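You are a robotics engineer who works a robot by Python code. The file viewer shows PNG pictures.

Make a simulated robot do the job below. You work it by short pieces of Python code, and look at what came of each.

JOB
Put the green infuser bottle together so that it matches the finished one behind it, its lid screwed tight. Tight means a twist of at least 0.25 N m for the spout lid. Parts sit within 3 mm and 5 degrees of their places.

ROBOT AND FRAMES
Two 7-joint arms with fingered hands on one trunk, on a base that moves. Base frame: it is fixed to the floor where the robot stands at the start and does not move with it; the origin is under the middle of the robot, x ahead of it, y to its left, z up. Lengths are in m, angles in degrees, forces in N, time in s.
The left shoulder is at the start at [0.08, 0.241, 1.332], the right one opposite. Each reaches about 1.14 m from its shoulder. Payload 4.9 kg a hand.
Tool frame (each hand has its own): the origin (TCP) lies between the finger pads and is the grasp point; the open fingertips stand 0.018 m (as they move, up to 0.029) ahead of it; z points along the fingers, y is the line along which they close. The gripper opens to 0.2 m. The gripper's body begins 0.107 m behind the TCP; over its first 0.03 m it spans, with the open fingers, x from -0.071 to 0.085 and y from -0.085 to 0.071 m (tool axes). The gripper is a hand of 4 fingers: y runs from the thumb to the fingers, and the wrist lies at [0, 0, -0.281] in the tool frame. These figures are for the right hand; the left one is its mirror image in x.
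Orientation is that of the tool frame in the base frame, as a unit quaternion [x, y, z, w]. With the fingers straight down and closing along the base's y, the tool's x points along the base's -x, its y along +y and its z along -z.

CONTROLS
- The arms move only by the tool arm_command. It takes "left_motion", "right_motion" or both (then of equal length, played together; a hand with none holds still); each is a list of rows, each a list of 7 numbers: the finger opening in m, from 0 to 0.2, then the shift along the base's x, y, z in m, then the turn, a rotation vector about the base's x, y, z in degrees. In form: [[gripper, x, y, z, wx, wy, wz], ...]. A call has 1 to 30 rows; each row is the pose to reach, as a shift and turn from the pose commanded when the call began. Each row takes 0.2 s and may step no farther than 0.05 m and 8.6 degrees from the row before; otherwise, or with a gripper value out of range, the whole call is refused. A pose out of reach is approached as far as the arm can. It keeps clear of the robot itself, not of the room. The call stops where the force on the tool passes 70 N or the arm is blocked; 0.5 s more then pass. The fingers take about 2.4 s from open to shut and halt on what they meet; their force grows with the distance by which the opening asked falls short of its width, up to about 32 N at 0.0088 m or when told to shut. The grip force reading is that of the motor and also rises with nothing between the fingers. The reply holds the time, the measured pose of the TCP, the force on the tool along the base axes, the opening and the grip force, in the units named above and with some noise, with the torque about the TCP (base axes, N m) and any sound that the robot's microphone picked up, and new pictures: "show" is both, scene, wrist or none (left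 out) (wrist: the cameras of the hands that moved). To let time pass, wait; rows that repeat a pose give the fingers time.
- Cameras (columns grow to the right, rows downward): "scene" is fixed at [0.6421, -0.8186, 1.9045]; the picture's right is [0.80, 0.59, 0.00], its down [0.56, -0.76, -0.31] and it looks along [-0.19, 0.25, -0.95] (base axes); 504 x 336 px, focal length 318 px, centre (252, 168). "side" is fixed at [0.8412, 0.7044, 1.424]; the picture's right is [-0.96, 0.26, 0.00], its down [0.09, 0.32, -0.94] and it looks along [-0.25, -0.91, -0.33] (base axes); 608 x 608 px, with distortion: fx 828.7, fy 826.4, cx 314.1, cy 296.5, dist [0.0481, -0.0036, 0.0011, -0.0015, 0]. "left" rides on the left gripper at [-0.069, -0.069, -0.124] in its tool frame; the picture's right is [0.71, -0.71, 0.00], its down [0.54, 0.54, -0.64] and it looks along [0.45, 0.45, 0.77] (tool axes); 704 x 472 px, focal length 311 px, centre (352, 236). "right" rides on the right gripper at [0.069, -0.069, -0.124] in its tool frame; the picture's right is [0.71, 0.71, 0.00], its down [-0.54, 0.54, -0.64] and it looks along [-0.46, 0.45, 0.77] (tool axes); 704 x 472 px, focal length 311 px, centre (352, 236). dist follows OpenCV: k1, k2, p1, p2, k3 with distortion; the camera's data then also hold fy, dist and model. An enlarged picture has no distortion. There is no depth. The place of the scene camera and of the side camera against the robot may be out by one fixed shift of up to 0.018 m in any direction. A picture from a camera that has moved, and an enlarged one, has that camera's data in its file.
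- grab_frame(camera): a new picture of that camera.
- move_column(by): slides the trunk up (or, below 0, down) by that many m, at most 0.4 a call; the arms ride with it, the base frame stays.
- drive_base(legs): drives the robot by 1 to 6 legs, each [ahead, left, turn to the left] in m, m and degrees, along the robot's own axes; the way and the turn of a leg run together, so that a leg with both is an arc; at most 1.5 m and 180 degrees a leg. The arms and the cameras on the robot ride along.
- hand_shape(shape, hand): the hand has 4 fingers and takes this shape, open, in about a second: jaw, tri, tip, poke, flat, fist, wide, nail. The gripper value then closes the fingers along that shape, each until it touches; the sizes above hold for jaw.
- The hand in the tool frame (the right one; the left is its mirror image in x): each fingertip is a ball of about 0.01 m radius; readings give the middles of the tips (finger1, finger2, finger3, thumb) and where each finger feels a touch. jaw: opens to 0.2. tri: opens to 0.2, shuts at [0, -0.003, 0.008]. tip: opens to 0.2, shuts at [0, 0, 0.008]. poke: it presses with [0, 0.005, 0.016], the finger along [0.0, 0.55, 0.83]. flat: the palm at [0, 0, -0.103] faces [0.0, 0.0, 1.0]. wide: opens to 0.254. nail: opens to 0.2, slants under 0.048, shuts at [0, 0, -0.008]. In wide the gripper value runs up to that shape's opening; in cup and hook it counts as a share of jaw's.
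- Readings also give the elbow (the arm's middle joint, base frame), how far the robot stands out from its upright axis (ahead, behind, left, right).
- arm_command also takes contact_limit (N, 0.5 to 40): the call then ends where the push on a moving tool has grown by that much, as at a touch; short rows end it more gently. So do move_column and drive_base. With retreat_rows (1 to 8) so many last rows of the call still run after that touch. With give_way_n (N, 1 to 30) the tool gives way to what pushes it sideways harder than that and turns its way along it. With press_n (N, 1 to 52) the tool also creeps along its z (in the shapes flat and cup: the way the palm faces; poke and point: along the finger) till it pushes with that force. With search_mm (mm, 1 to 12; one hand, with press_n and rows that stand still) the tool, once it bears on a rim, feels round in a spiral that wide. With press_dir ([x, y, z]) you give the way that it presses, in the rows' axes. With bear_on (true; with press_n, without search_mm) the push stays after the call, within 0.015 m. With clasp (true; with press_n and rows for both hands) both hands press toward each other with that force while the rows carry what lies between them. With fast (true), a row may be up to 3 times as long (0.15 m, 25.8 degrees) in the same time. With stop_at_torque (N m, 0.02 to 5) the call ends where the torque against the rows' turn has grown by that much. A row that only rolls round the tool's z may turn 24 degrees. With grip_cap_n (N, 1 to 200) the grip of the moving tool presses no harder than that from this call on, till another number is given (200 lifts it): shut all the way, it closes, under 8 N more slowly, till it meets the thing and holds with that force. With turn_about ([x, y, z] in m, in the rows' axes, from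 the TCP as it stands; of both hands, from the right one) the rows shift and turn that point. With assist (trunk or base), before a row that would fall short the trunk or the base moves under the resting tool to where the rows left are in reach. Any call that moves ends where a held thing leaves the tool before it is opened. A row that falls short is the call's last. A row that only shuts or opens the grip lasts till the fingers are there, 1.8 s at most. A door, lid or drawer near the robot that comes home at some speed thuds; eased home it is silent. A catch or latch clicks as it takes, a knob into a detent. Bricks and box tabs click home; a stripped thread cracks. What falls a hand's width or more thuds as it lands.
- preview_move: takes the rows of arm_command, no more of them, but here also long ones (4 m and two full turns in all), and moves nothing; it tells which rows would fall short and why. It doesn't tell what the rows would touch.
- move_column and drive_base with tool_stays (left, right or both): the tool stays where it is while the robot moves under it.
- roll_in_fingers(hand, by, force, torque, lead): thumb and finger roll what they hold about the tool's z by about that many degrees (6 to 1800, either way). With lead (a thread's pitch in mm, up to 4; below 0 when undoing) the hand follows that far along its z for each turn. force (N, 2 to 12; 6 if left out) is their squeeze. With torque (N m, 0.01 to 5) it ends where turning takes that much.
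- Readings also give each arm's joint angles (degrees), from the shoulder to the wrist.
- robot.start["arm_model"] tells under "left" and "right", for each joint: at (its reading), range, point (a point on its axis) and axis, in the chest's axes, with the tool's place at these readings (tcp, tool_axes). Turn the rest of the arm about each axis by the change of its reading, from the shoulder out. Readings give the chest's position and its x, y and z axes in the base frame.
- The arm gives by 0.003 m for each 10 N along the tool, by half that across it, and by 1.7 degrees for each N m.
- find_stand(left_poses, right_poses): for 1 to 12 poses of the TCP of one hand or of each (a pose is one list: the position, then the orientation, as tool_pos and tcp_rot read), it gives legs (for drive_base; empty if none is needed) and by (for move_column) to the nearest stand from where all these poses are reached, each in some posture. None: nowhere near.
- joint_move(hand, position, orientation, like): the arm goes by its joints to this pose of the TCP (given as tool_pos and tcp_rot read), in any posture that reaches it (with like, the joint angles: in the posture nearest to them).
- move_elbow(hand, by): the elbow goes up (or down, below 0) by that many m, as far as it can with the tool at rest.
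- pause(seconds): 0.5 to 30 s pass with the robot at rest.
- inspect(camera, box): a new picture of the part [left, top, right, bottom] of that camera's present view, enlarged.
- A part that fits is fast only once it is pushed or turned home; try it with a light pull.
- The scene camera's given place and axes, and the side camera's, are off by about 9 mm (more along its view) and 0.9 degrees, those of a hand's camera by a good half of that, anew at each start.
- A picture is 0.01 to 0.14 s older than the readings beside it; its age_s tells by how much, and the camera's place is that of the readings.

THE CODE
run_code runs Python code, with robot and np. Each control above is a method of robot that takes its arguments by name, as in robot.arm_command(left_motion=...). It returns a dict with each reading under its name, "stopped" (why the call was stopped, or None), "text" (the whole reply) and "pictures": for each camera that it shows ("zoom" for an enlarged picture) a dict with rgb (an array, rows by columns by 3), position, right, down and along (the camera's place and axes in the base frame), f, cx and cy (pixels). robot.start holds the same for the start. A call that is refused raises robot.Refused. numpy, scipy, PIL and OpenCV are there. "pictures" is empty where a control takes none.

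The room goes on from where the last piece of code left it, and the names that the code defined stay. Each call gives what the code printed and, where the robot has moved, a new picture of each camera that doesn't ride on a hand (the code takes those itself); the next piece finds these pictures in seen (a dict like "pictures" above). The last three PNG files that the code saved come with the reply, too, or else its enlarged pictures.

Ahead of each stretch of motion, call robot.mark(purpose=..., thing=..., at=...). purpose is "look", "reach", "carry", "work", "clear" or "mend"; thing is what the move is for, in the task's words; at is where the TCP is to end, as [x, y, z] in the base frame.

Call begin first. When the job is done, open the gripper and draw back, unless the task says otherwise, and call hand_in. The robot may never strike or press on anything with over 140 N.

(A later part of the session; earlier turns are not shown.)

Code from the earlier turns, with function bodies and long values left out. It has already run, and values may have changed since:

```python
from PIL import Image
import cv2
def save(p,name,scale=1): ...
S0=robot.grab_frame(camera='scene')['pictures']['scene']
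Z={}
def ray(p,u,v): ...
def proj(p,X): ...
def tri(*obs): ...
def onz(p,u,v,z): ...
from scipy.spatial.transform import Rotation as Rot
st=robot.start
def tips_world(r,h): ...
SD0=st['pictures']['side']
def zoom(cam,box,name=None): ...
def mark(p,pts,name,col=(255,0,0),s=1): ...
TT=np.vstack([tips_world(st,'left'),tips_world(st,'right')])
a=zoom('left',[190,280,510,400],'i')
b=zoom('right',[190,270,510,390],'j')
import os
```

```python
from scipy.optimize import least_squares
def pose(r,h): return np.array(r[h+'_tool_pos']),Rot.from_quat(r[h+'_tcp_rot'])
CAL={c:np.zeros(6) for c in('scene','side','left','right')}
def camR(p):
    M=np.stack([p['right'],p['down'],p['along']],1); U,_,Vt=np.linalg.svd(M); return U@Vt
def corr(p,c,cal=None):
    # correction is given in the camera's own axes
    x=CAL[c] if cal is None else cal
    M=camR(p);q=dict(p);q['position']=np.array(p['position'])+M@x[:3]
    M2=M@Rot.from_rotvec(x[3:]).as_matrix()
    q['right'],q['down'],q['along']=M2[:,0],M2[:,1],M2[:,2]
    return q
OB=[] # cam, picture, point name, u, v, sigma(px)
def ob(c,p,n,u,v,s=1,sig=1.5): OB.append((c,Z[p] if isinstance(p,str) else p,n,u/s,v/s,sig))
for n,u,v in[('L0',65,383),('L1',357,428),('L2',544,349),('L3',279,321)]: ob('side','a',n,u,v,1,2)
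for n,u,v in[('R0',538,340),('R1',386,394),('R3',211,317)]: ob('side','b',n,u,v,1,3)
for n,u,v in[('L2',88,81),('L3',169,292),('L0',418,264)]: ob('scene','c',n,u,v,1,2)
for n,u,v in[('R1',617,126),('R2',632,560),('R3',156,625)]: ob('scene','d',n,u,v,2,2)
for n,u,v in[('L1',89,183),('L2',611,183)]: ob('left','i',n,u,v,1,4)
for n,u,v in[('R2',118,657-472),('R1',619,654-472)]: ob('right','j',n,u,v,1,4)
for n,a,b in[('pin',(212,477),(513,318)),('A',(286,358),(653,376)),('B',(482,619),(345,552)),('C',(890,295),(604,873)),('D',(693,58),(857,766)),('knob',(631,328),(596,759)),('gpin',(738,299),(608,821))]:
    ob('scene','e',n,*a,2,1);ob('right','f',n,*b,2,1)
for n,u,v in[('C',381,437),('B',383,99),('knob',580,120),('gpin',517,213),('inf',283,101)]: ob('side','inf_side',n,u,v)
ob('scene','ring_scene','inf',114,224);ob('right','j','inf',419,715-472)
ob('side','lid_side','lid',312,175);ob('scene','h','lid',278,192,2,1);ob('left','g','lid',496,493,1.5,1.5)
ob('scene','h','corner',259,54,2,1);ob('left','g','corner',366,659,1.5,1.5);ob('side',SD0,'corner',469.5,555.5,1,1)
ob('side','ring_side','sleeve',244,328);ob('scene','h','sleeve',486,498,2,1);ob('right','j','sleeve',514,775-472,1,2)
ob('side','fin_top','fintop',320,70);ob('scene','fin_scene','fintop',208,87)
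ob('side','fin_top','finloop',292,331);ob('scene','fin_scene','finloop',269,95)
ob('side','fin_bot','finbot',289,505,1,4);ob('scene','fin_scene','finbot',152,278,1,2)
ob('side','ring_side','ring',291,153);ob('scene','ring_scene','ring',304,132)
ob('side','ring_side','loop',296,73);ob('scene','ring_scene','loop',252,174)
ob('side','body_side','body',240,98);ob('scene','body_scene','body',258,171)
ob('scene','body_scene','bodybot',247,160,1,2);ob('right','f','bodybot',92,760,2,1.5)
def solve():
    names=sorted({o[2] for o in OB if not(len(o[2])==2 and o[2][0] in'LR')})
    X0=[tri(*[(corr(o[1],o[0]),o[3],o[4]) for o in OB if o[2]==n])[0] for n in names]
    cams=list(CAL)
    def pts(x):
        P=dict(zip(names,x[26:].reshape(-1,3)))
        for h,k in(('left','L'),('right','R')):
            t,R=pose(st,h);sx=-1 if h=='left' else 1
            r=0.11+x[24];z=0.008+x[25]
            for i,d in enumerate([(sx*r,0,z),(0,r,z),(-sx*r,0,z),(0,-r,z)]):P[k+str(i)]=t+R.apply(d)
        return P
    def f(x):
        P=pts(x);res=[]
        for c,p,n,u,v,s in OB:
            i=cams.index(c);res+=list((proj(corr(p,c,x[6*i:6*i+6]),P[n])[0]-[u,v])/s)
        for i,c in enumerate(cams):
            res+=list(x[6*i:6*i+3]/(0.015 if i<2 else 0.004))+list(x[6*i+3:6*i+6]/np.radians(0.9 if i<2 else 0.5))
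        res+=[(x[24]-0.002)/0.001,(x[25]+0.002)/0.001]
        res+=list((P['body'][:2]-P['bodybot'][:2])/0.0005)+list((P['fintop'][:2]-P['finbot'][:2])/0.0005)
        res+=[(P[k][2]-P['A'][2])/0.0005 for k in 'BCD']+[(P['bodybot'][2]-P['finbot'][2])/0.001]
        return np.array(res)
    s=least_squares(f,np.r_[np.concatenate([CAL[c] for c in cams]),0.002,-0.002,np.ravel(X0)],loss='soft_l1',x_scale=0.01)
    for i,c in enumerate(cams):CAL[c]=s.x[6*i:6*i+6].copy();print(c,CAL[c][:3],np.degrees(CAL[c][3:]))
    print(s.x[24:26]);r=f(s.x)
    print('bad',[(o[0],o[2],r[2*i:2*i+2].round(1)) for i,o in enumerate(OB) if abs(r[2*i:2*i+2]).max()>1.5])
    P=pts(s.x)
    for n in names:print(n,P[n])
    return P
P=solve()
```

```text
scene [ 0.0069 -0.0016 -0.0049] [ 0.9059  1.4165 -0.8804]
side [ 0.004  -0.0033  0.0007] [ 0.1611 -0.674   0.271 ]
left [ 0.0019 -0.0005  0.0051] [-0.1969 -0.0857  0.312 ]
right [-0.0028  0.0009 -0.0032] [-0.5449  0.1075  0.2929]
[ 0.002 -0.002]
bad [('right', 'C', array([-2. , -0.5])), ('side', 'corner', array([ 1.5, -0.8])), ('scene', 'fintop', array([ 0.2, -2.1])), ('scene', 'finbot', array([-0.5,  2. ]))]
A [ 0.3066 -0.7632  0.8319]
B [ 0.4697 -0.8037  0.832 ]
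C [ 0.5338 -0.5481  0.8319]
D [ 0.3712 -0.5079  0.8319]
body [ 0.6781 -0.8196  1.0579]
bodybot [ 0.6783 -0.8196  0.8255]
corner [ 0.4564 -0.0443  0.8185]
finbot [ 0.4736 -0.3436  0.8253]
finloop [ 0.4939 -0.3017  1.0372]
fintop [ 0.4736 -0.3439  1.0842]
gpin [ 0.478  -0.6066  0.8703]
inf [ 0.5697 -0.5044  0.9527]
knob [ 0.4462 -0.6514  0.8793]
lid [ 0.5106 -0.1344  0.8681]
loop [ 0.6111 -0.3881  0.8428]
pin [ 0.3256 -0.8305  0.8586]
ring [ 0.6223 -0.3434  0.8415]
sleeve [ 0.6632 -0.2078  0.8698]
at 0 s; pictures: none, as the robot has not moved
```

```python
def circ(c,r,n=90,R=None):
    a=np.linspace(0,2*np.pi,n);d=np.stack([r*np.cos(a),r*np.sin(a),0*a],1)
    if R is not None:d=R.apply(d)
    return np.array(c)+d
def overlay(p,cam,cs,name,s=1,pts=()):
    q=corr(p,cam);im=p['rgb'].copy()
    if s!=1: im=cv2.resize(im,None,fx=s,fy=s,interpolation=cv2.INTER_CUBIC)
    cols=[(255,0,0),(0,255,255),(255,0,255),(255,255,0),(0,0,255),(255,128,0)]
    for i,c in enumerate(cs):
        uv=proj(q,circ(*c) if isinstance(c,tuple) else c)*s
        for u in uv: cv2.circle(im,(int(round(u[0]*16)),int(round(u[1]*16))),10,cols[i%6],-1,cv2.LINE_AA,4)
    for u in (proj(q,np.array(pts))*s if len(pts) else []): cv2.drawMarker(im,(int(round(u[0])),int(round(u[1]))),(255,0,0),cv2.MARKER_CROSS,9,1)
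    if name: Image.fromarray(im).save(name)
    return im
def fitcirc(p,cam,xy,left,right,near):
    # circle about the upright axis at xy: from its left and right columns and the row of its near edge
    q=corr(p,cam)
    def f(x):
        uv=proj(q,circ([xy[0],xy[1],x[0]],x[1],720))
        return [np.ptp(uv[:,0])-(right-left),uv[:,1].max()-near]
    s=least_squares(f,[0.95,0.03]);uv=proj(q,circ([xy[0],xy[1],s.x[0]],s.x[1],720))
    return 'z %.4f  D %.4f  du %.1f'%(s.x[0],2*s.x[1],(uv[:,0].max()+uv[:,0].min()-left-right)/2)
F=P['fintop'][:2]
for n,k,a in[('button top','fin_top',(264,376,91)),('lid top','fin_top',(190,448,196)),('lid bottom','fin_top',(189,445,304)),('ring top','fin_top',(179,455,309)),('ring bottom','fin_top',(180,454,328)),('shoulder','fin_top',(160,470,427)),
   ('sleeve top','fin_bot',(136,459,61)),('sleeve bottom','fin_bot',(134,455,252)),('bottom','fin_bot',(138,440,584))]:
    print('fin',n,fitcirc(Z[k],'side',F,*a))
B=P['body'][:2]
for n,a in[('top',(162,318,116)),('inner',(174,305,111)),('thread',(162,320,137)),('thread2',(162,320,153)),('neck bot',(165,319,193)),('flange',(154,333,199)),('shoulder',(132,360,270))]:
    print('body',n,fitcirc(Z['body_side'],'side',B,*a))
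for n,a in[('top',(191,376,133)),('inner',(218,349,122)),('tube',(208,360,185)),('tube low',(218,367,568)),('bottom',(230,355,583))]:
    print('inf',n,fitcirc(Z['inf_side'],'side',P['inf'][:2],*a))
for n,a in[('top',(178,403,209)),('inner',(196,385,200)),('bottom',(179,402,224))]:
    print('ring',n,fitcirc(Z['ring_side'],'side',P['ring'][:2],*a))
for n,a in[('top',(240,351,97)),('inner',(256,335,90))]:
    print('loop',n,fitcirc(Z['ring_side'],'side',P['loop'][:2],*a))
for n,a in[('top',(84,404,412)),('inner',(96,393,404)),('bottom',(90,408,586))]:
    print('sleeve',n,fitcirc(Z['ring_side'],'side',P['sleeve'][:2],*a))
for n,a in[('button',(248,376,217)),('top',(164,455,352)),('bottom',(162,453,461))]:
    print('lid',n,fitcirc(Z['lid_side'],'side',P['lid'][:2],*a))
sc=corr(S0,'scene')
for n,u,v in[('c1',320.8,86.4),('c2',141,219),('c3',422,186),('edge',219,336),('sign low R',248,246),('sign low L',339,174.5),('sign foot R',283.7,295)]:print(n,onz(sc,u,v,0.82))
sd=corr(SD0,'side')
print('sign top L',tri((sc,404.5,186.5),(sd,94,288)),'sign top R',tri((sc,286.5,286),(sd,159,212)))
print('sign low',tri((sc,248,246),(sd,247,346)),tri((sc,339,174.5),(sd,218,461)))
print('loop dir fin',np.degrees(np.arctan2(*(P['finloop']-P['fintop'])[1::-1])),'loose',np.degrees(np.arctan2(*(P['loop']-P['ring'])[1::-1])))
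```

```text
fin button top z 1.0832  D 0.0257  du -0.1
fin lid top z 1.0637  D 0.0595  du -0.4
fin lid bottom z 1.0378  D 0.0595  du -0.3
fin ring top z 1.0374  D 0.0641  du -0.2
fin ring bottom z 1.0327  D 0.0638  du -0.6
fin shoulder z 1.0103  D 0.0726  du -0.1
fin sleeve top z 0.9664  D 0.0803  du -0.3
fin sleeve bottom z 0.9158  D 0.0809  du -0.6
fin bottom z 0.8231  D 0.0780  du -0.9
body top z 1.0581  D 0.0500  du -1.5
body inner z 1.0588  D 0.0420  du -1.1
body thread z 1.0513  D 0.0508  du -1.3
body thread2 z 1.0461  D 0.0508  du -0.4
body neck bot z 1.0327  D 0.0497  du 0.9
body flange z 1.0318  D 0.0577  du -0.5
body shoulder z 1.0105  D 0.0739  du 0.6
inf top z 0.9531  D 0.0486  du -0.3
inf inner z 0.9534  D 0.0344  du -0.3
inf tube z 0.9369  D 0.0401  du 0.4
inf tube low z 0.8266  D 0.0404  du -0.3
inf bottom z 0.8206  D 0.0340  du 0.1
ring top z 0.8416  D 0.0640  du 0.3
ring inner z 0.8415  D 0.0538  du 0.4
ring bottom z 0.8367  D 0.0635  du 0.7
loop top z 0.8436  D 0.0327  du 0.2
loop inner z 0.8434  D 0.0233  du 0.2
sleeve top z 0.8707  D 0.0801  du -0.4
sleeve inner z 0.8712  D 0.0744  du -0.9
sleeve bottom z 0.8217  D 0.0809  du -0.3
lid button z 0.8666  D 0.0259  du -0.5
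lid top z 0.8461  D 0.0593  du -0.3
lid bottom z 0.8208  D 0.0598  du -1.5
c1 [ 0.4562 -0.0449  0.82  ]
c2 [ 0.2539 -0.868   0.82  ]
c3 [ 0.975  -0.1728  0.82  ]
edge [ 0.6901 -0.9883  0.82  ]
sign low R [ 0.5992 -0.7205  0.82  ]
sign low L [ 0.711 -0.319  0.82 ]
sign foot R [ 0.7825 -0.7739  0.82  ]
sign top L (array([ 0.8571, -0.3589,  1.0837]), [0.0006, 0.0006]) sign top R (array([ 0.7419, -0.7628,  1.0847]), [0.0016, 0.0016])
sign low (array([ 0.5992, -0.721 ,  0.8266]), [0.0003, 0.0003]) (array([ 0.7115, -0.3217,  0.8256]), [0.0009, 0.0009])
loop dir fin 64.35706300803483 loose -104.09035418464437
at 0 s; pictures: none, as the robot has not moved
```

```python
print('far table feet',onz(sd,546,436,0),onz(sd,511,372,0))
print('far table top edge',onz(sd,210,226,0.8),onz(sd,600,226,0.8))
print('scene floor corners',[onz(sc,u,v,0) for u,v in[(0,0),(0,168),(0,336),(200,336),(120,100)]])
print('wall foot',onz(sc,330,296,0),onz(sc,450,172,0))
qa=corr(Z['a'],'side');t,R=pose(st,'left')
for n,u,v in[('knuckle',168,122),('mid',98,245),('distal',76,335),('tip',65,383)]:
    o,d=ray(qa,u,v);y=-0.0575+(0.011 if n in('mid','distal') else 0);X=o+d*(y-o[1])/d[1];print(n,R.inv().apply(X-t))
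DOWN=Rot.from_quat([0,1,0,0])
def yawR(psi): return Rot.from_euler('z',psi,degrees=True)*DOWN
def P7(p,R): return [float(x) for x in list(p)+list(R.as_quat())]
def sideR(head,roll,pitch=0):
    h=np.radians(head);pt=np.radians(pitch)
    z=np.array([np.cos(h)*np.cos(pt),np.sin(h)*np.cos(pt),-np.sin(pt)]);y=np.array([-np.sin(h),np.cos(h),0]);x=np.cross(y,z)
    return Rot.from_matrix(np.stack([x,y,z],1))*Rot.from_euler('z',roll,degrees=True)
for roll in(45,-45,135,-135): print(roll,'right cam offset',sideR(31,roll).apply([0.069,-0.069,-0.124]))
LP=[P7([0.678,-0.82,0.965],yawR(-74)),P7([0.678,-0.82,1.21],yawR(-74)),P7([0.622,-0.343,0.847],yawR(-104)),P7([0.57,-0.504,0.945],yawR(-74)),P7([0.511,-0.134,0.84],yawR(0)),P7([0.678,-0.82,1.06],yawR(0))]
print(robot.find_stand(left_poses=LP,right_poses=[P7([0.678,-0.82,0.939],sideR(31,45))]))
```

```text
far table feet [-0.5905 -1.5932  0.    ] [-0.726  -2.1133  0.    ]
far table top edge [ 0.5262 -1.7511  0.8   ] [-0.595 -1.416  0.8  ]
scene floor corners [array([-2.0379, -0.327 , -0.    ]), array([-0.955, -1.199, -0.   ]), array([-0.203 , -1.8046,  0.    ]), array([ 0.6405, -1.1794,  0.    ]), array([-0.7143, -0.4001, -0.    ])]
wall foot [ 1.0961 -0.5917  0.    ] [1.3249 0.5069 0.    ]
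knuckle [-0.0586  0.     -0.1066]
mid [-0.093   0.0107 -0.0566]
distal [-0.1057  0.0106 -0.0177]
tip [-0.1123 -0.0005  0.006 ]
45 right cam offset [-0.1063 -0.0639 -0.0976]
-45 right cam offset [-0.056  -0.1475  0.    ]
135 right cam offset [-0.1565  0.0198  0.    ]
-135 right cam offset [-0.1063 -0.0639  0.0976]
{'stopped': None, 'text': 'legs: [[0.225, -0.525, 0.0]]\nby: 0.0', 'legs': [[0.225, -0.525, 0.0]], 'by': 0.0, 'pictures': {}}
at 0 s; pictures: scene, side
```

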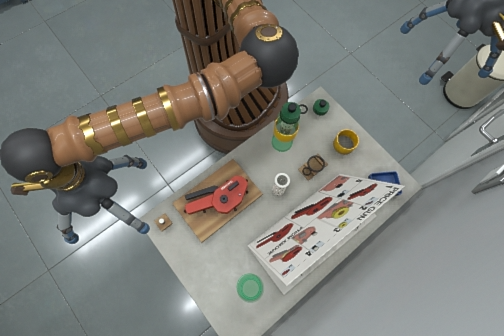

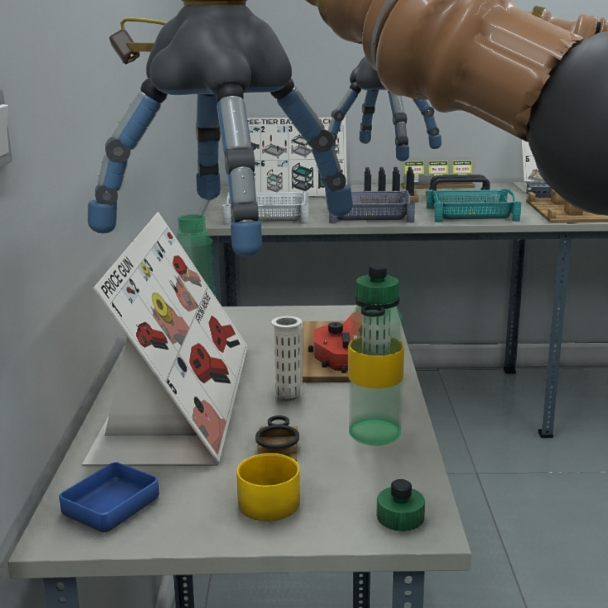

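```python
from scipy.spatial.transform import Slerp
from scipy.interpolate import CubicSpline
CMD={h:[np.array(st[h+'_tool_pos']),Rot.from_quat(st[h+'_tcp_rot']),0.2] for h in('left','right')}
LAST=[st]
def bez(pts,n=400):
    s=np.linspace(0,1,n)[:,None];Q=[np.array(p,float)*np.ones((n,1)) for p in pts]
    while len(Q)>1:Q=[a*(1-s)+b*s for a,b in zip(Q[:-1],Q[1:])]
    return Q[0]
def sstep(x): x=np.clip(x,0,1);return x*x*(3-2*x)
def plan(h,to,R=None,g=None,ctrl=(),n=None,dpsi=None,rwin=(0,1),gwin=(0,1),step=0.042,astep=7.8,start=None):
    # flowing path (Bezier through control points) as absolute poses
    p0,R0_,g0=start or CMD[h];g=g0 if g is None else g
    C=bez([p0,*ctrl,to]);L=np.r_[0,np.cumsum(np.linalg.norm(np.diff(C,axis=0),axis=1))]
    rv=np.array([0,0,np.radians(dpsi)]) if dpsi is not None else ((R*R0_.inv()).as_rotvec() if R is not None else np.zeros(3))
    def build(n):
        t=np.arange(0,n+1)/n;a=min(0.3,3/n)
        s=np.where(t<a,t*t/(2*a),np.where(t>1-a,1-a-(1-t)**2/(2*a),t-a/2))/(1-a)
        Pp=np.stack([np.interp(s*L[-1],L,C[:,k]) for k in range(3)],1) if L[-1]>1e-9 else np.tile(p0,(n+1,1))
        fr=np.clip((s-rwin[0])/(rwin[1]-rwin[0]),0,1);fg=np.clip((t-gwin[0])/(gwin[1]-gwin[0]),0,1)
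        ok=np.linalg.norm(np.diff(Pp,axis=0),axis=1).max()<=step and np.degrees(np.linalg.norm(rv))*np.diff(fr).max()<=astep
        return ok,[(Pp[i],Rot.from_rotvec(rv*fr[i])*R0_,g0+(g-g0)*fg[i],rv*fr[i]) for i in range(1,n+1)]
    if n: return build(n)[1]
    for n in range(2,90):
        ok,W=build(n)
        if ok:return W
def rows(h,W):
    p0,R0_,_=CMD[h];out=[];prev=np.zeros(3)
    for w in W:
        v=(w[1]*R0_.inv()).as_rotvec();a=np.linalg.norm(v)
        if a>1e-6:
            alt=v/a*(a-2*np.pi)
            if np.linalg.norm(alt-prev)<np.linalg.norm(v-prev):v=alt
        prev=v;out.append([float(w[2])]+[float(x) for x in w[0]-p0]+[float(x) for x in np.degrees(v)])
    return out
def yaw_of(R): v=(R*DOWN.inv()).apply([1,0,0]);return float(np.degrees(np.arctan2(v[1],v[0])))
def rep(r,hs=('left','right')):
    LAST[0]=r;print('t',r['time'],'stopped:',r['stopped'])
    for h in hs:
        p,R=pose(r,h)
        print(h,p,'z-axis',R.apply([0,0,1]),'yaw %.1f'%yaw_of(R),'F',r[h+'_contact_force'],'T',r[h+'_wrist_torque'],'w',r[h+'_gripper_width'],'grip',r[h+'_finger_force'],'\n   q',r[h+'_joint angles'],'elbow',r[h+'_elbow'])
    known=('time','left_','right_','trunk travel','robot x','stands out','chest ')
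    for l in r['text'].split('\n'):
        if not l.startswith(known) or 'touch' in l:print('  |',l)
def go(left=None,right=None,**kw):
    a={};hs=[h for h,W in(('left',left),('right',right)) if W is not None];Ws={'left':left,'right':right}
    for h in hs:a[h+'_motion']=rows(h,Ws[h])
    r=robot.arm_command(**a,**kw)
    for h in hs:
        w=Ws[h][-1];CMD[h]=[w[0].copy(),w[1],w[2]]
        if r['stopped'] or 'press_n' in kw or 'give_way_n' in kw: CMD[h][0],CMD[h][1]=pose(r,h)
    rep(r,hs);return r
def prev(left=None,right=None):
    a={h+'_motion':rows(h,W) for h,W in(('left',left),('right',right)) if W is not None}
    print(robot.preview_move(**a)['text'])
TZ=0.8205
SL=np.r_[P['sleeve'][:2],0.8707]
W=plan('left',[SL[0],SL[1],0.925],yawR(-74),g=0.115,ctrl=[[SL[0]+0.01,SL[1]+0.02,1.12]],rwin=(0,0.9))
print(len(W));prev(left=W)
robot.mark(purpose='reach',thing='yellow sleeve',at=[float(SL[0]),float(SL[1]),0.869])
r=go(left=W,show='wrist');r1=r
pl=r['pictures']['left']
overlay(pl,'left',[(SL,0.04),(SL-[0,0,0.05],0.0372),(P['ring'],0.032),(P['lid']-[0,0,0.022],0.0297)],'a.png',s=2);
```

```text
14
every row is in reach
left fingertips at the last pose, as now bent (base frame): [[0.693, -0.313, 0.917], [0.768, -0.177, 0.917], [0.632, -0.101, 0.917], [0.557, -0.237, 0.918]]
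t 3.9 stopped: None
left [ 0.6615 -0.2084  0.9253] z-axis [-0.0044  0.0008 -1.    ] yaw -74.2 F [-0.6, 0.9, 0.8] T [-0.01, 0.0, -0.01] w 0.1137 grip 0.0 
   q [-1.9, 80.1, -92.6, 73.5, 81.3, -84.6, 91.9] elbow [0.5186, 0.1838, 1.2541]
  | left joints allow a turn about the tool's z of: [260.0, -80.0]
at 4 s; pictures: scene, side, a.png
```

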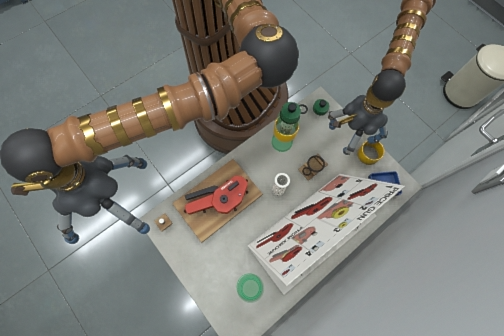

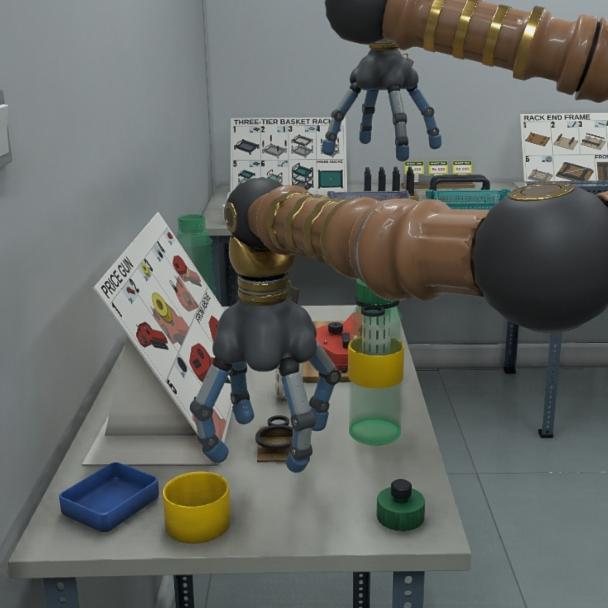

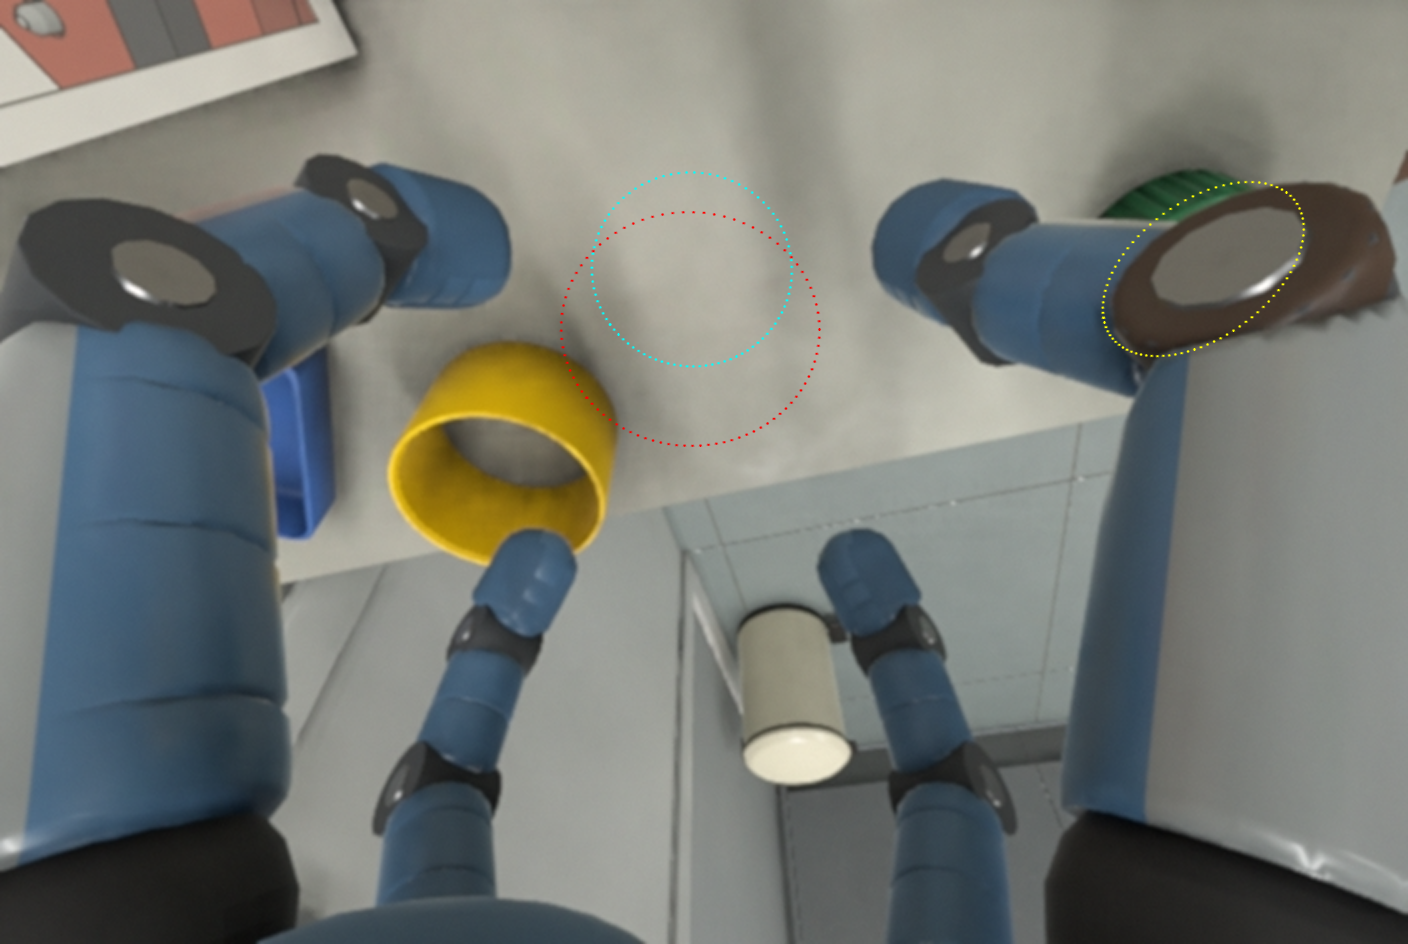

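```python
print(r1['text'])
def diffimg(a,b):
    d=np.abs(cv2.GaussianBlur(a.astype(float),(0,0),1)-cv2.GaussianBlur(b.astype(float),(0,0),1)).max(2)
    return np.clip(d*4,0,255).astype(np.uint8)
d1=cv2.resize(diffimg(seen['scene']['rgb'],S0['rgb']),(912,608));d2=diffimg(seen['side']['rgb'],SD0['rgb'])
Image.fromarray(np.hstack([d1,d2])).save('d.png')
save(zoom('side',[145,450,250,555],'sl2'),'e.png')
save(zoom('left',[170,150,380,291],'sl2l'),'f.png')
```

```text
time: 3.9
left_tool_pos: [0.6615, -0.2084, 0.9253]
left_tcp_rot: [0.603, 0.798, -0.001, -0.002]
left_contact_force: [-0.6, 0.9, 0.8]
left_wrist_torque: [-0.01, 0.0, -0.01]
left_gripper_width: 0.1137
left_finger_force: 0.0
left_shape: jaw
left_fingertips: [[-0.0671, -0.0007, 0.0083], [-0.0005, 0.0669, 0.0079], [0.0673, 0.0, 0.0081], [0.0005, -0.0672, 0.0079]]
left_joint angles: [-1.9, 80.1, -92.6, 73.5, 81.3, -84.6, 91.9]
left_elbow: [0.5186, 0.1838, 1.2541]
right_tool_pos: [0.2876, -0.8624, 1.1715]
right_tcp_rot: [-0.001, 1.0, 0.001, -0.001]
right_contact_force: [-0.1, 0.2, -0.5]
right_wrist_torque: [-0.01, -0.02, 0.02]
right_gripper_width: 0.1998
right_finger_force: 0.1
right_shape: jaw
right_fingertips: [[0.1084, -0.0004, 0.0084], [-0.0002, 0.1097, 0.0082], [-0.109, 0.0005, 0.0082], [-0.0005, -0.1099, 0.0081]]
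right_joint angles: [27.5, 102.9, 87.9, 91.2, 77.2, 91.8, -29.1]
right_elbow: [0.4487, -0.4771, 1.4311]
left joints allow a turn about the tool's z of: [260.0, -80.0]
trunk travel left (down, up): [-0.35, 0.49]
robot x, y, heading: [-0.0012, 0.003, 0.2]
stands out: [0.766, 0.3, 0.317, 0.984]
chest position: [0.006, -0.0042, 1.3322]
chest axes: [[1.0, 0.0, -0.0047], [0.0, 1.0, 0.0032], [0.0047, -0.0032, 1.0]]
at 4 s; pictures: d.png, e.png, f.png
```

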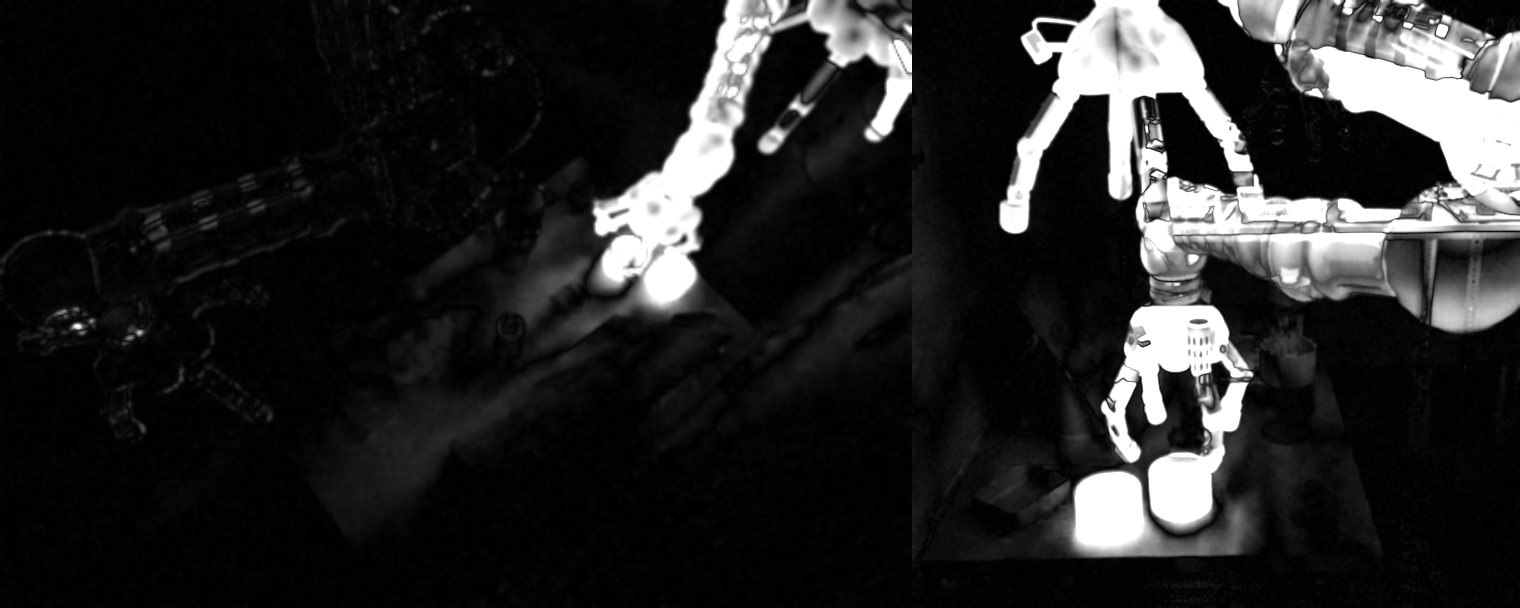

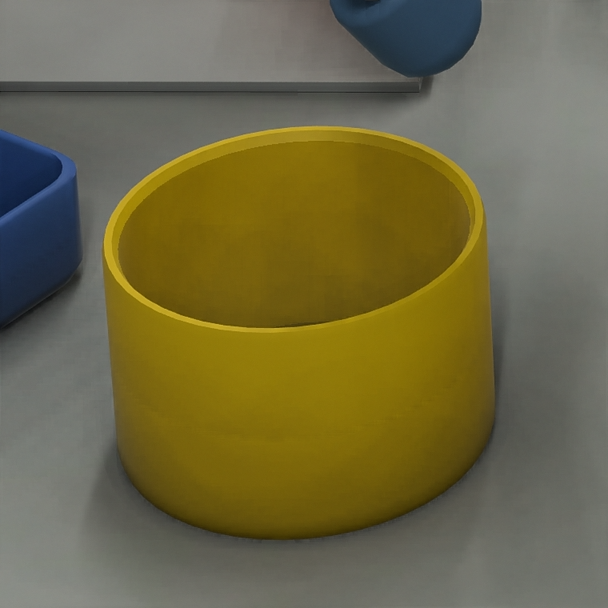

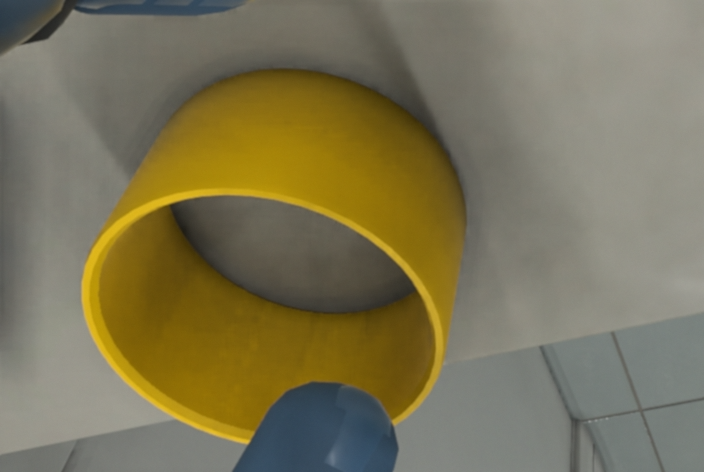

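```python
def edge_res(p,cam,pts,c,r,R=None,cal=None):
    uv=proj(corr(p,cam,cal),circ(c,r,721,R));out=[]
    a=uv[:-1];d=uv[1:]-a
    for q in np.array(pts,float):
        t=np.clip(((q-a)*d).sum(1)/(d*d).sum(1),0,1);e=q-a-d*t[:,None];i=np.argmin((e*e).sum(1))
        out.append((d[i,0]*e[i,1]-d[i,1]*e[i,0])/np.linalg.norm(d[i]))
    return np.array(out)
def fit_edges(items,c0,r,free='xy'):
    idx=['xyzr'.index(k) for k in free];x0=np.r_[c0,r]
    def f(v):
        x=x0.copy();x[idx]=v
        return np.concatenate([edge_res(p,cam,pts,x[:3],x[3]) for p,cam,pts in items])
    s=least_squares(f,x0[idx],x_scale=0.01);x=x0.copy();x[idx]=s.x
    return x,round(float(np.sqrt(np.mean(s.fun**2))),2)
A=(Z['sl2'],'side',[(103,248),(320,126),(486,208),(270,333),(160,165),(420,145),(160,314),(430,286)])
Bq=(Z['sl2l'],'left',[(82,290),(225,189),(447,347),(150,201),(350,220),(150,402),(420,405),(230,441)])
c0=onz(corr(Z['sl2'],'side'),295,229,0.8707)
print(c0,fit_edges([A],c0,0.0401),fit_edges([Bq],c0,0.0401),fit_edges([A,Bq],c0,0.0401,'xyzr'))
print('tray corners',[onz(sd,u,v,0.845) for u,v in[(159,479),(114,463),(60,495),(103,514)]])
# hand camera against the fingertips
tw=tips_world(r1,'left');t,R=pose(r1,'left')
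overlay(pl,'left',[],'a.png',s=2,pts=tw);
save(zoom('side',[180,370,350,480],'tips2'),'b.png');overlay(Z['tips2'],'side',[],'b.png',s=1.5,pts=tw);
```

```text
[ 0.7573 -0.1855  0.8707] (array([ 0.7574, -0.1871,  0.8707,  0.0401]), 1.92) (array([ 0.7592, -0.1868,  0.8707,  0.0401]), 1.29) (array([ 0.7581, -0.1869,  0.8711,  0.0398]), 2.59)
tray corners [array([ 0.7971, -0.2646,  0.845 ]), array([ 0.8523, -0.3221,  0.845 ]), array([ 0.9201, -0.2612,  0.845 ]), array([ 0.8688, -0.2034,  0.845 ])]
at 4 s; pictures: a.png, b.png
```

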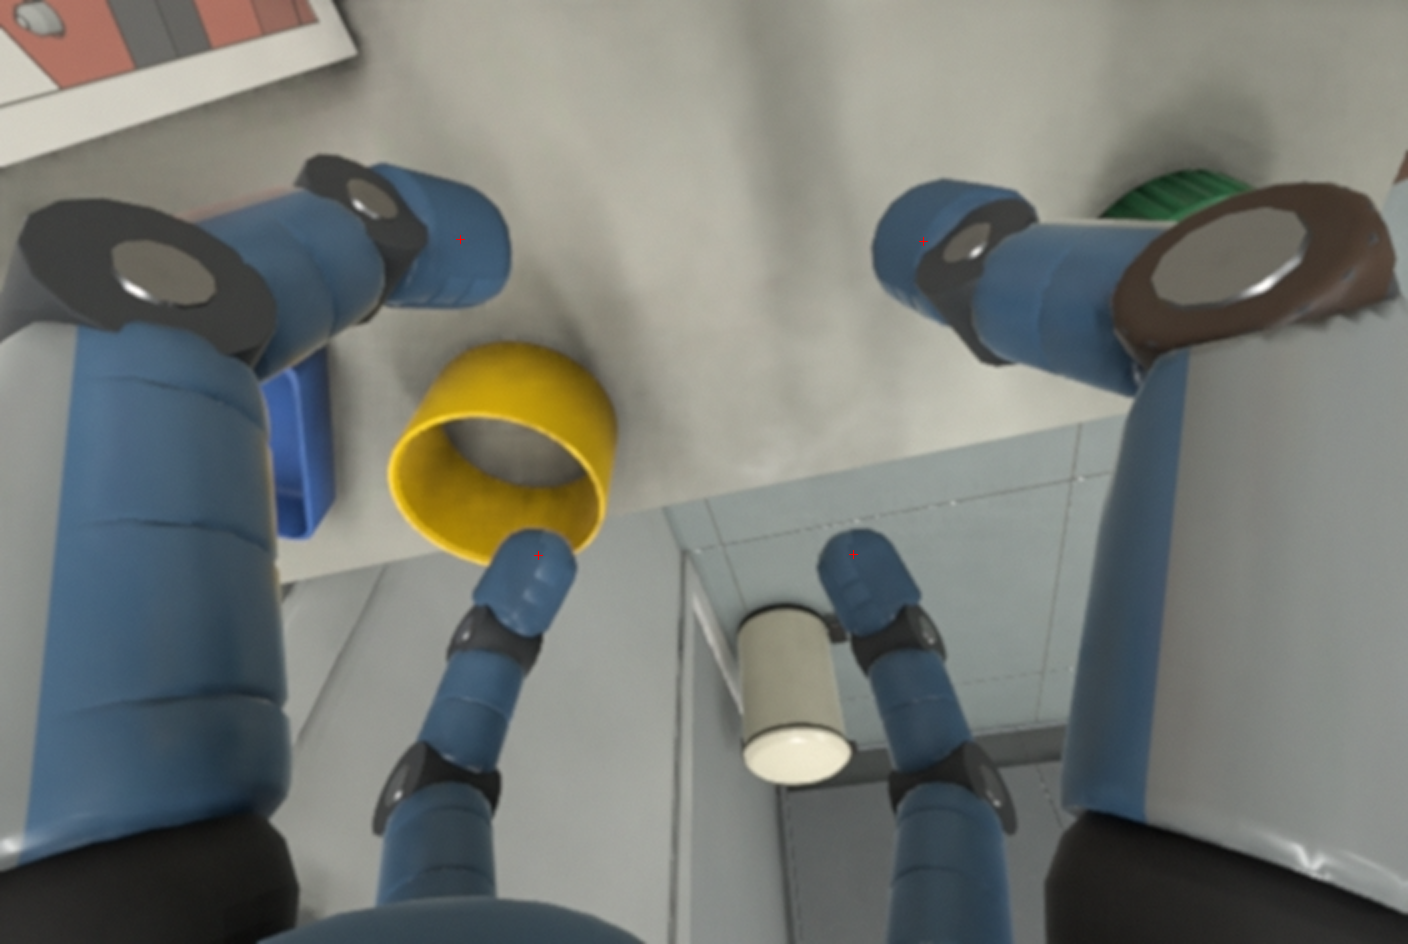

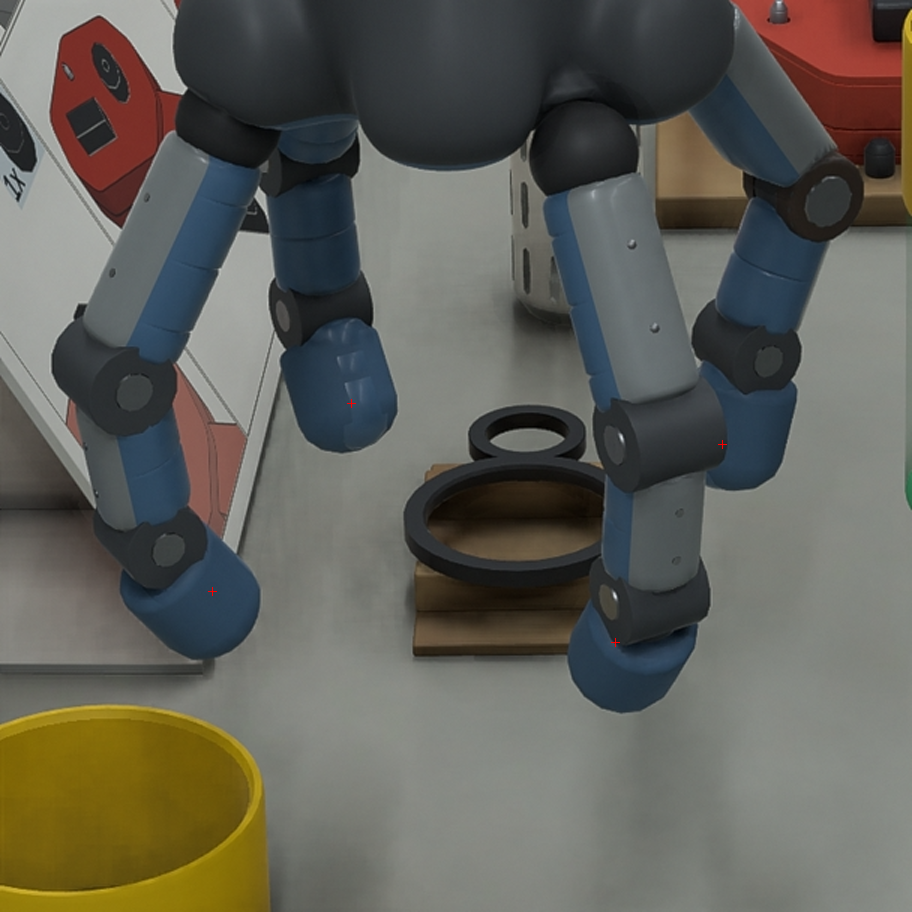

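```python
SL=np.array([0.7585,-0.1868,0.8707])
W=plan('left',[SL[0],SL[1],0.8685],ctrl=[[SL[0],SL[1],0.935],[SL[0],SL[1],0.925]],step=0.025)
print([w[0] for w in W]);prev(left=W)
robot.mark(purpose='reach',thing='yellow sleeve',at=[float(SL[0]),float(SL[1]),0.8685])
r=go(left=W,show='wrist')
pl=r['pictures']['left']
overlay(pl,'left',[(SL,0.04),(SL-[0,0,0.05],0.0372)],'a.png',s=2,pts=tips_world(r,'left'));
```

```text
[array([ 0.6673, -0.2069,  0.9254]), array([ 0.6796, -0.2042,  0.9266]), array([ 0.6998, -0.1998,  0.928 ]), array([ 0.722 , -0.1949,  0.9282]), array([ 0.7436, -0.1901,  0.9235]), array([ 0.7563, -0.1873,  0.9059]), array([ 0.7584, -0.1868,  0.8853]), array([ 0.7585, -0.1868,  0.8727]), array([ 0.7585, -0.1868,  0.8685])]
every row is in reach
left fingertips at the last pose, as now bent (base frame): [[0.776, -0.25, 0.861], [0.822, -0.167, 0.86], [0.74, -0.121, 0.861], [0.694, -0.204, 0.861]]
t 6.7 stopped: None
left [ 0.7587 -0.1861  0.8686] z-axis [-0.0048  0.0036 -1.    ] yaw -74.2 F [0.5, 0.1, 0.2] T [-0.04, 0.02, -0.01] w 0.1146 grip 0.1 
   q [-7.8, 76.8, -91.1, 49.6, 80.6, -80.6, 74.1] elbow [0.5047, 0.142, 1.2296]
  | left joints allow a turn about the tool's z of: [240.0, -100.0]
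at 7 s; pictures: scene, side, a.png
```

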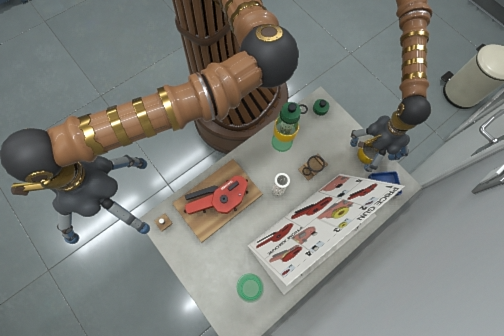

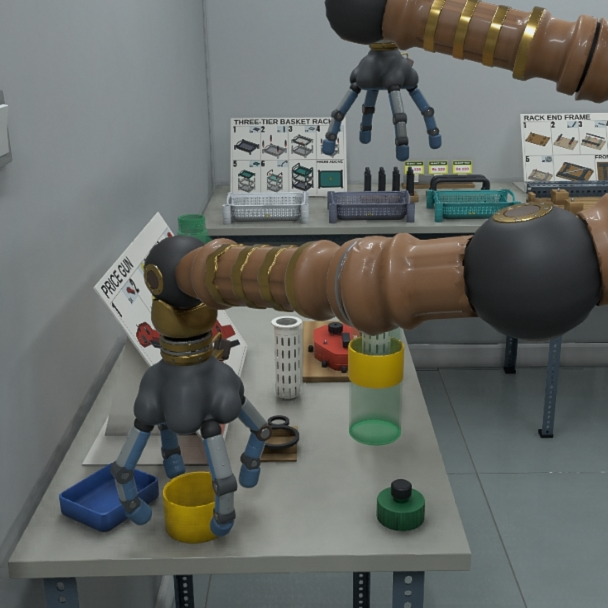

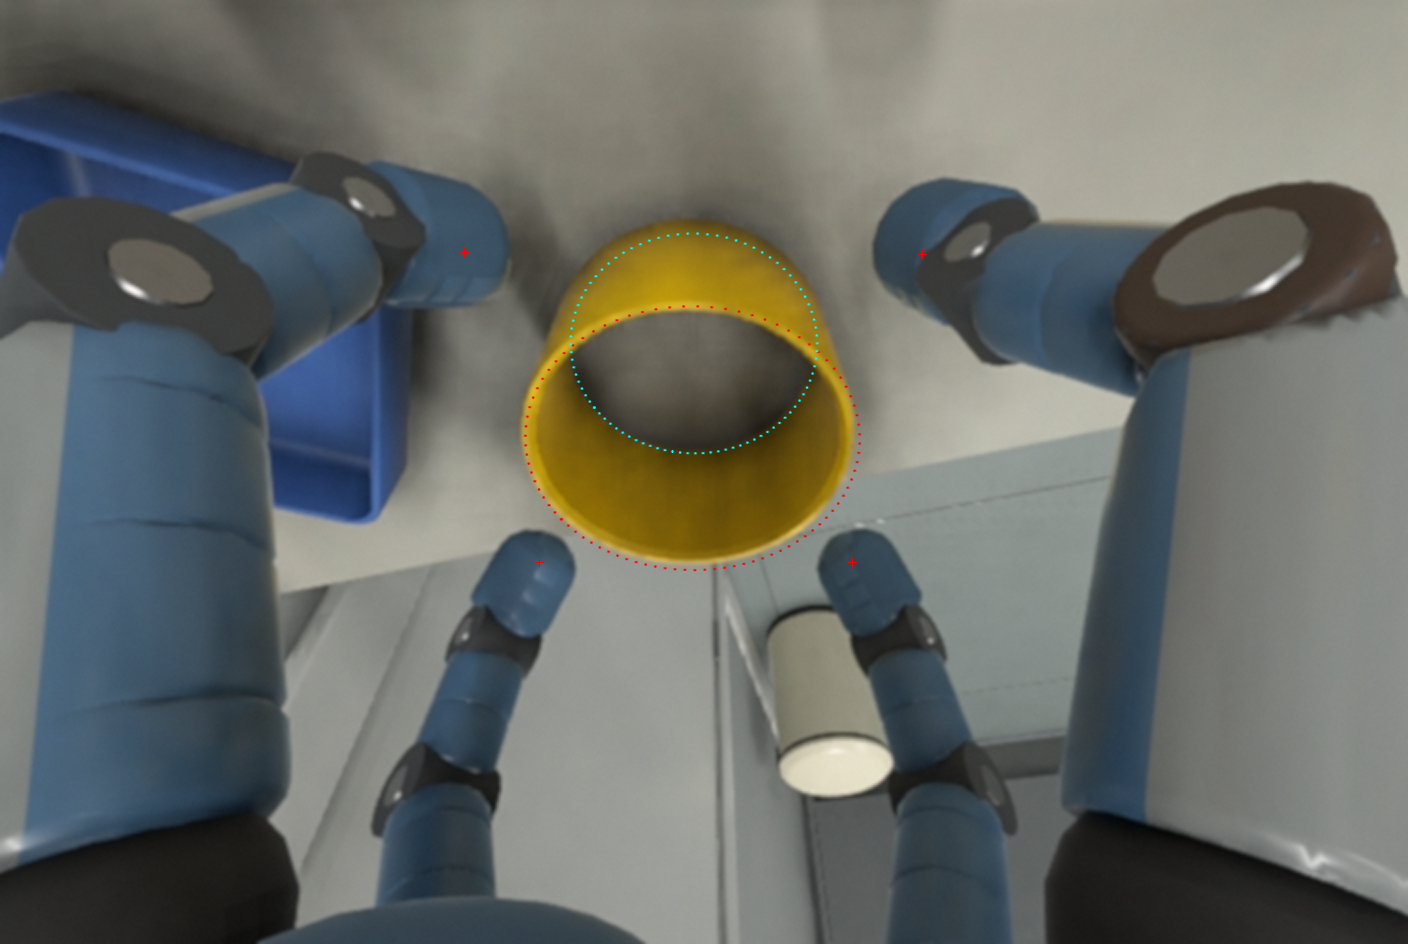

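```python
def hold(h,g,n=1): return [(CMD[h][0].copy(),CMD[h][1],g,np.zeros(3))]*n
r=go(left=hold('left',0.06),grip_cap_n=20,show='wrist')
print(r['left_fingertips'])
pl=r['pictures']['left'];t,R=pose(r,'left')
c=np.r_[t[:2],0.8707]
overlay(pl,'left',[(c,0.04),(c-[0,0,0.05],0.0372)],'a.png',s=2,pts=tips_world(r,'left'));
save(zoom('side',[95,350,295,550],'g1'),'b.png')
```

```text
t 8.1 stopped: None
left [ 0.7586 -0.1862  0.8684] z-axis [-0.0048  0.0036 -1.    ] yaw -74.2 F [-0.3, 0.1, 0.2] T [0.03, 0.0, 0.02] w 0.0744 grip 19.9 
   q [-7.8, 76.8, -91.1, 49.6, 80.6, -80.6, 74.1] elbow [0.5047, 0.142, 1.2296]
  | left_touch: [[-0.0399, -0.0001, 0.0082], [0.0001, 0.0399, 0.0085], [0.0389, -0.0001, 0.0079], [0.0, -0.0389, 0.0082]]
  | left joints allow a turn about the tool's z of: [240.0, -100.0]
[[-0.0469, 0.0, 0.008], [-0.0006, 0.0471, 0.0075], [0.0459, -0.0006, 0.0085], [0.0006, -0.0458, 0.0076]]
at 8 s; pictures: scene, side, a.png, b.png
```

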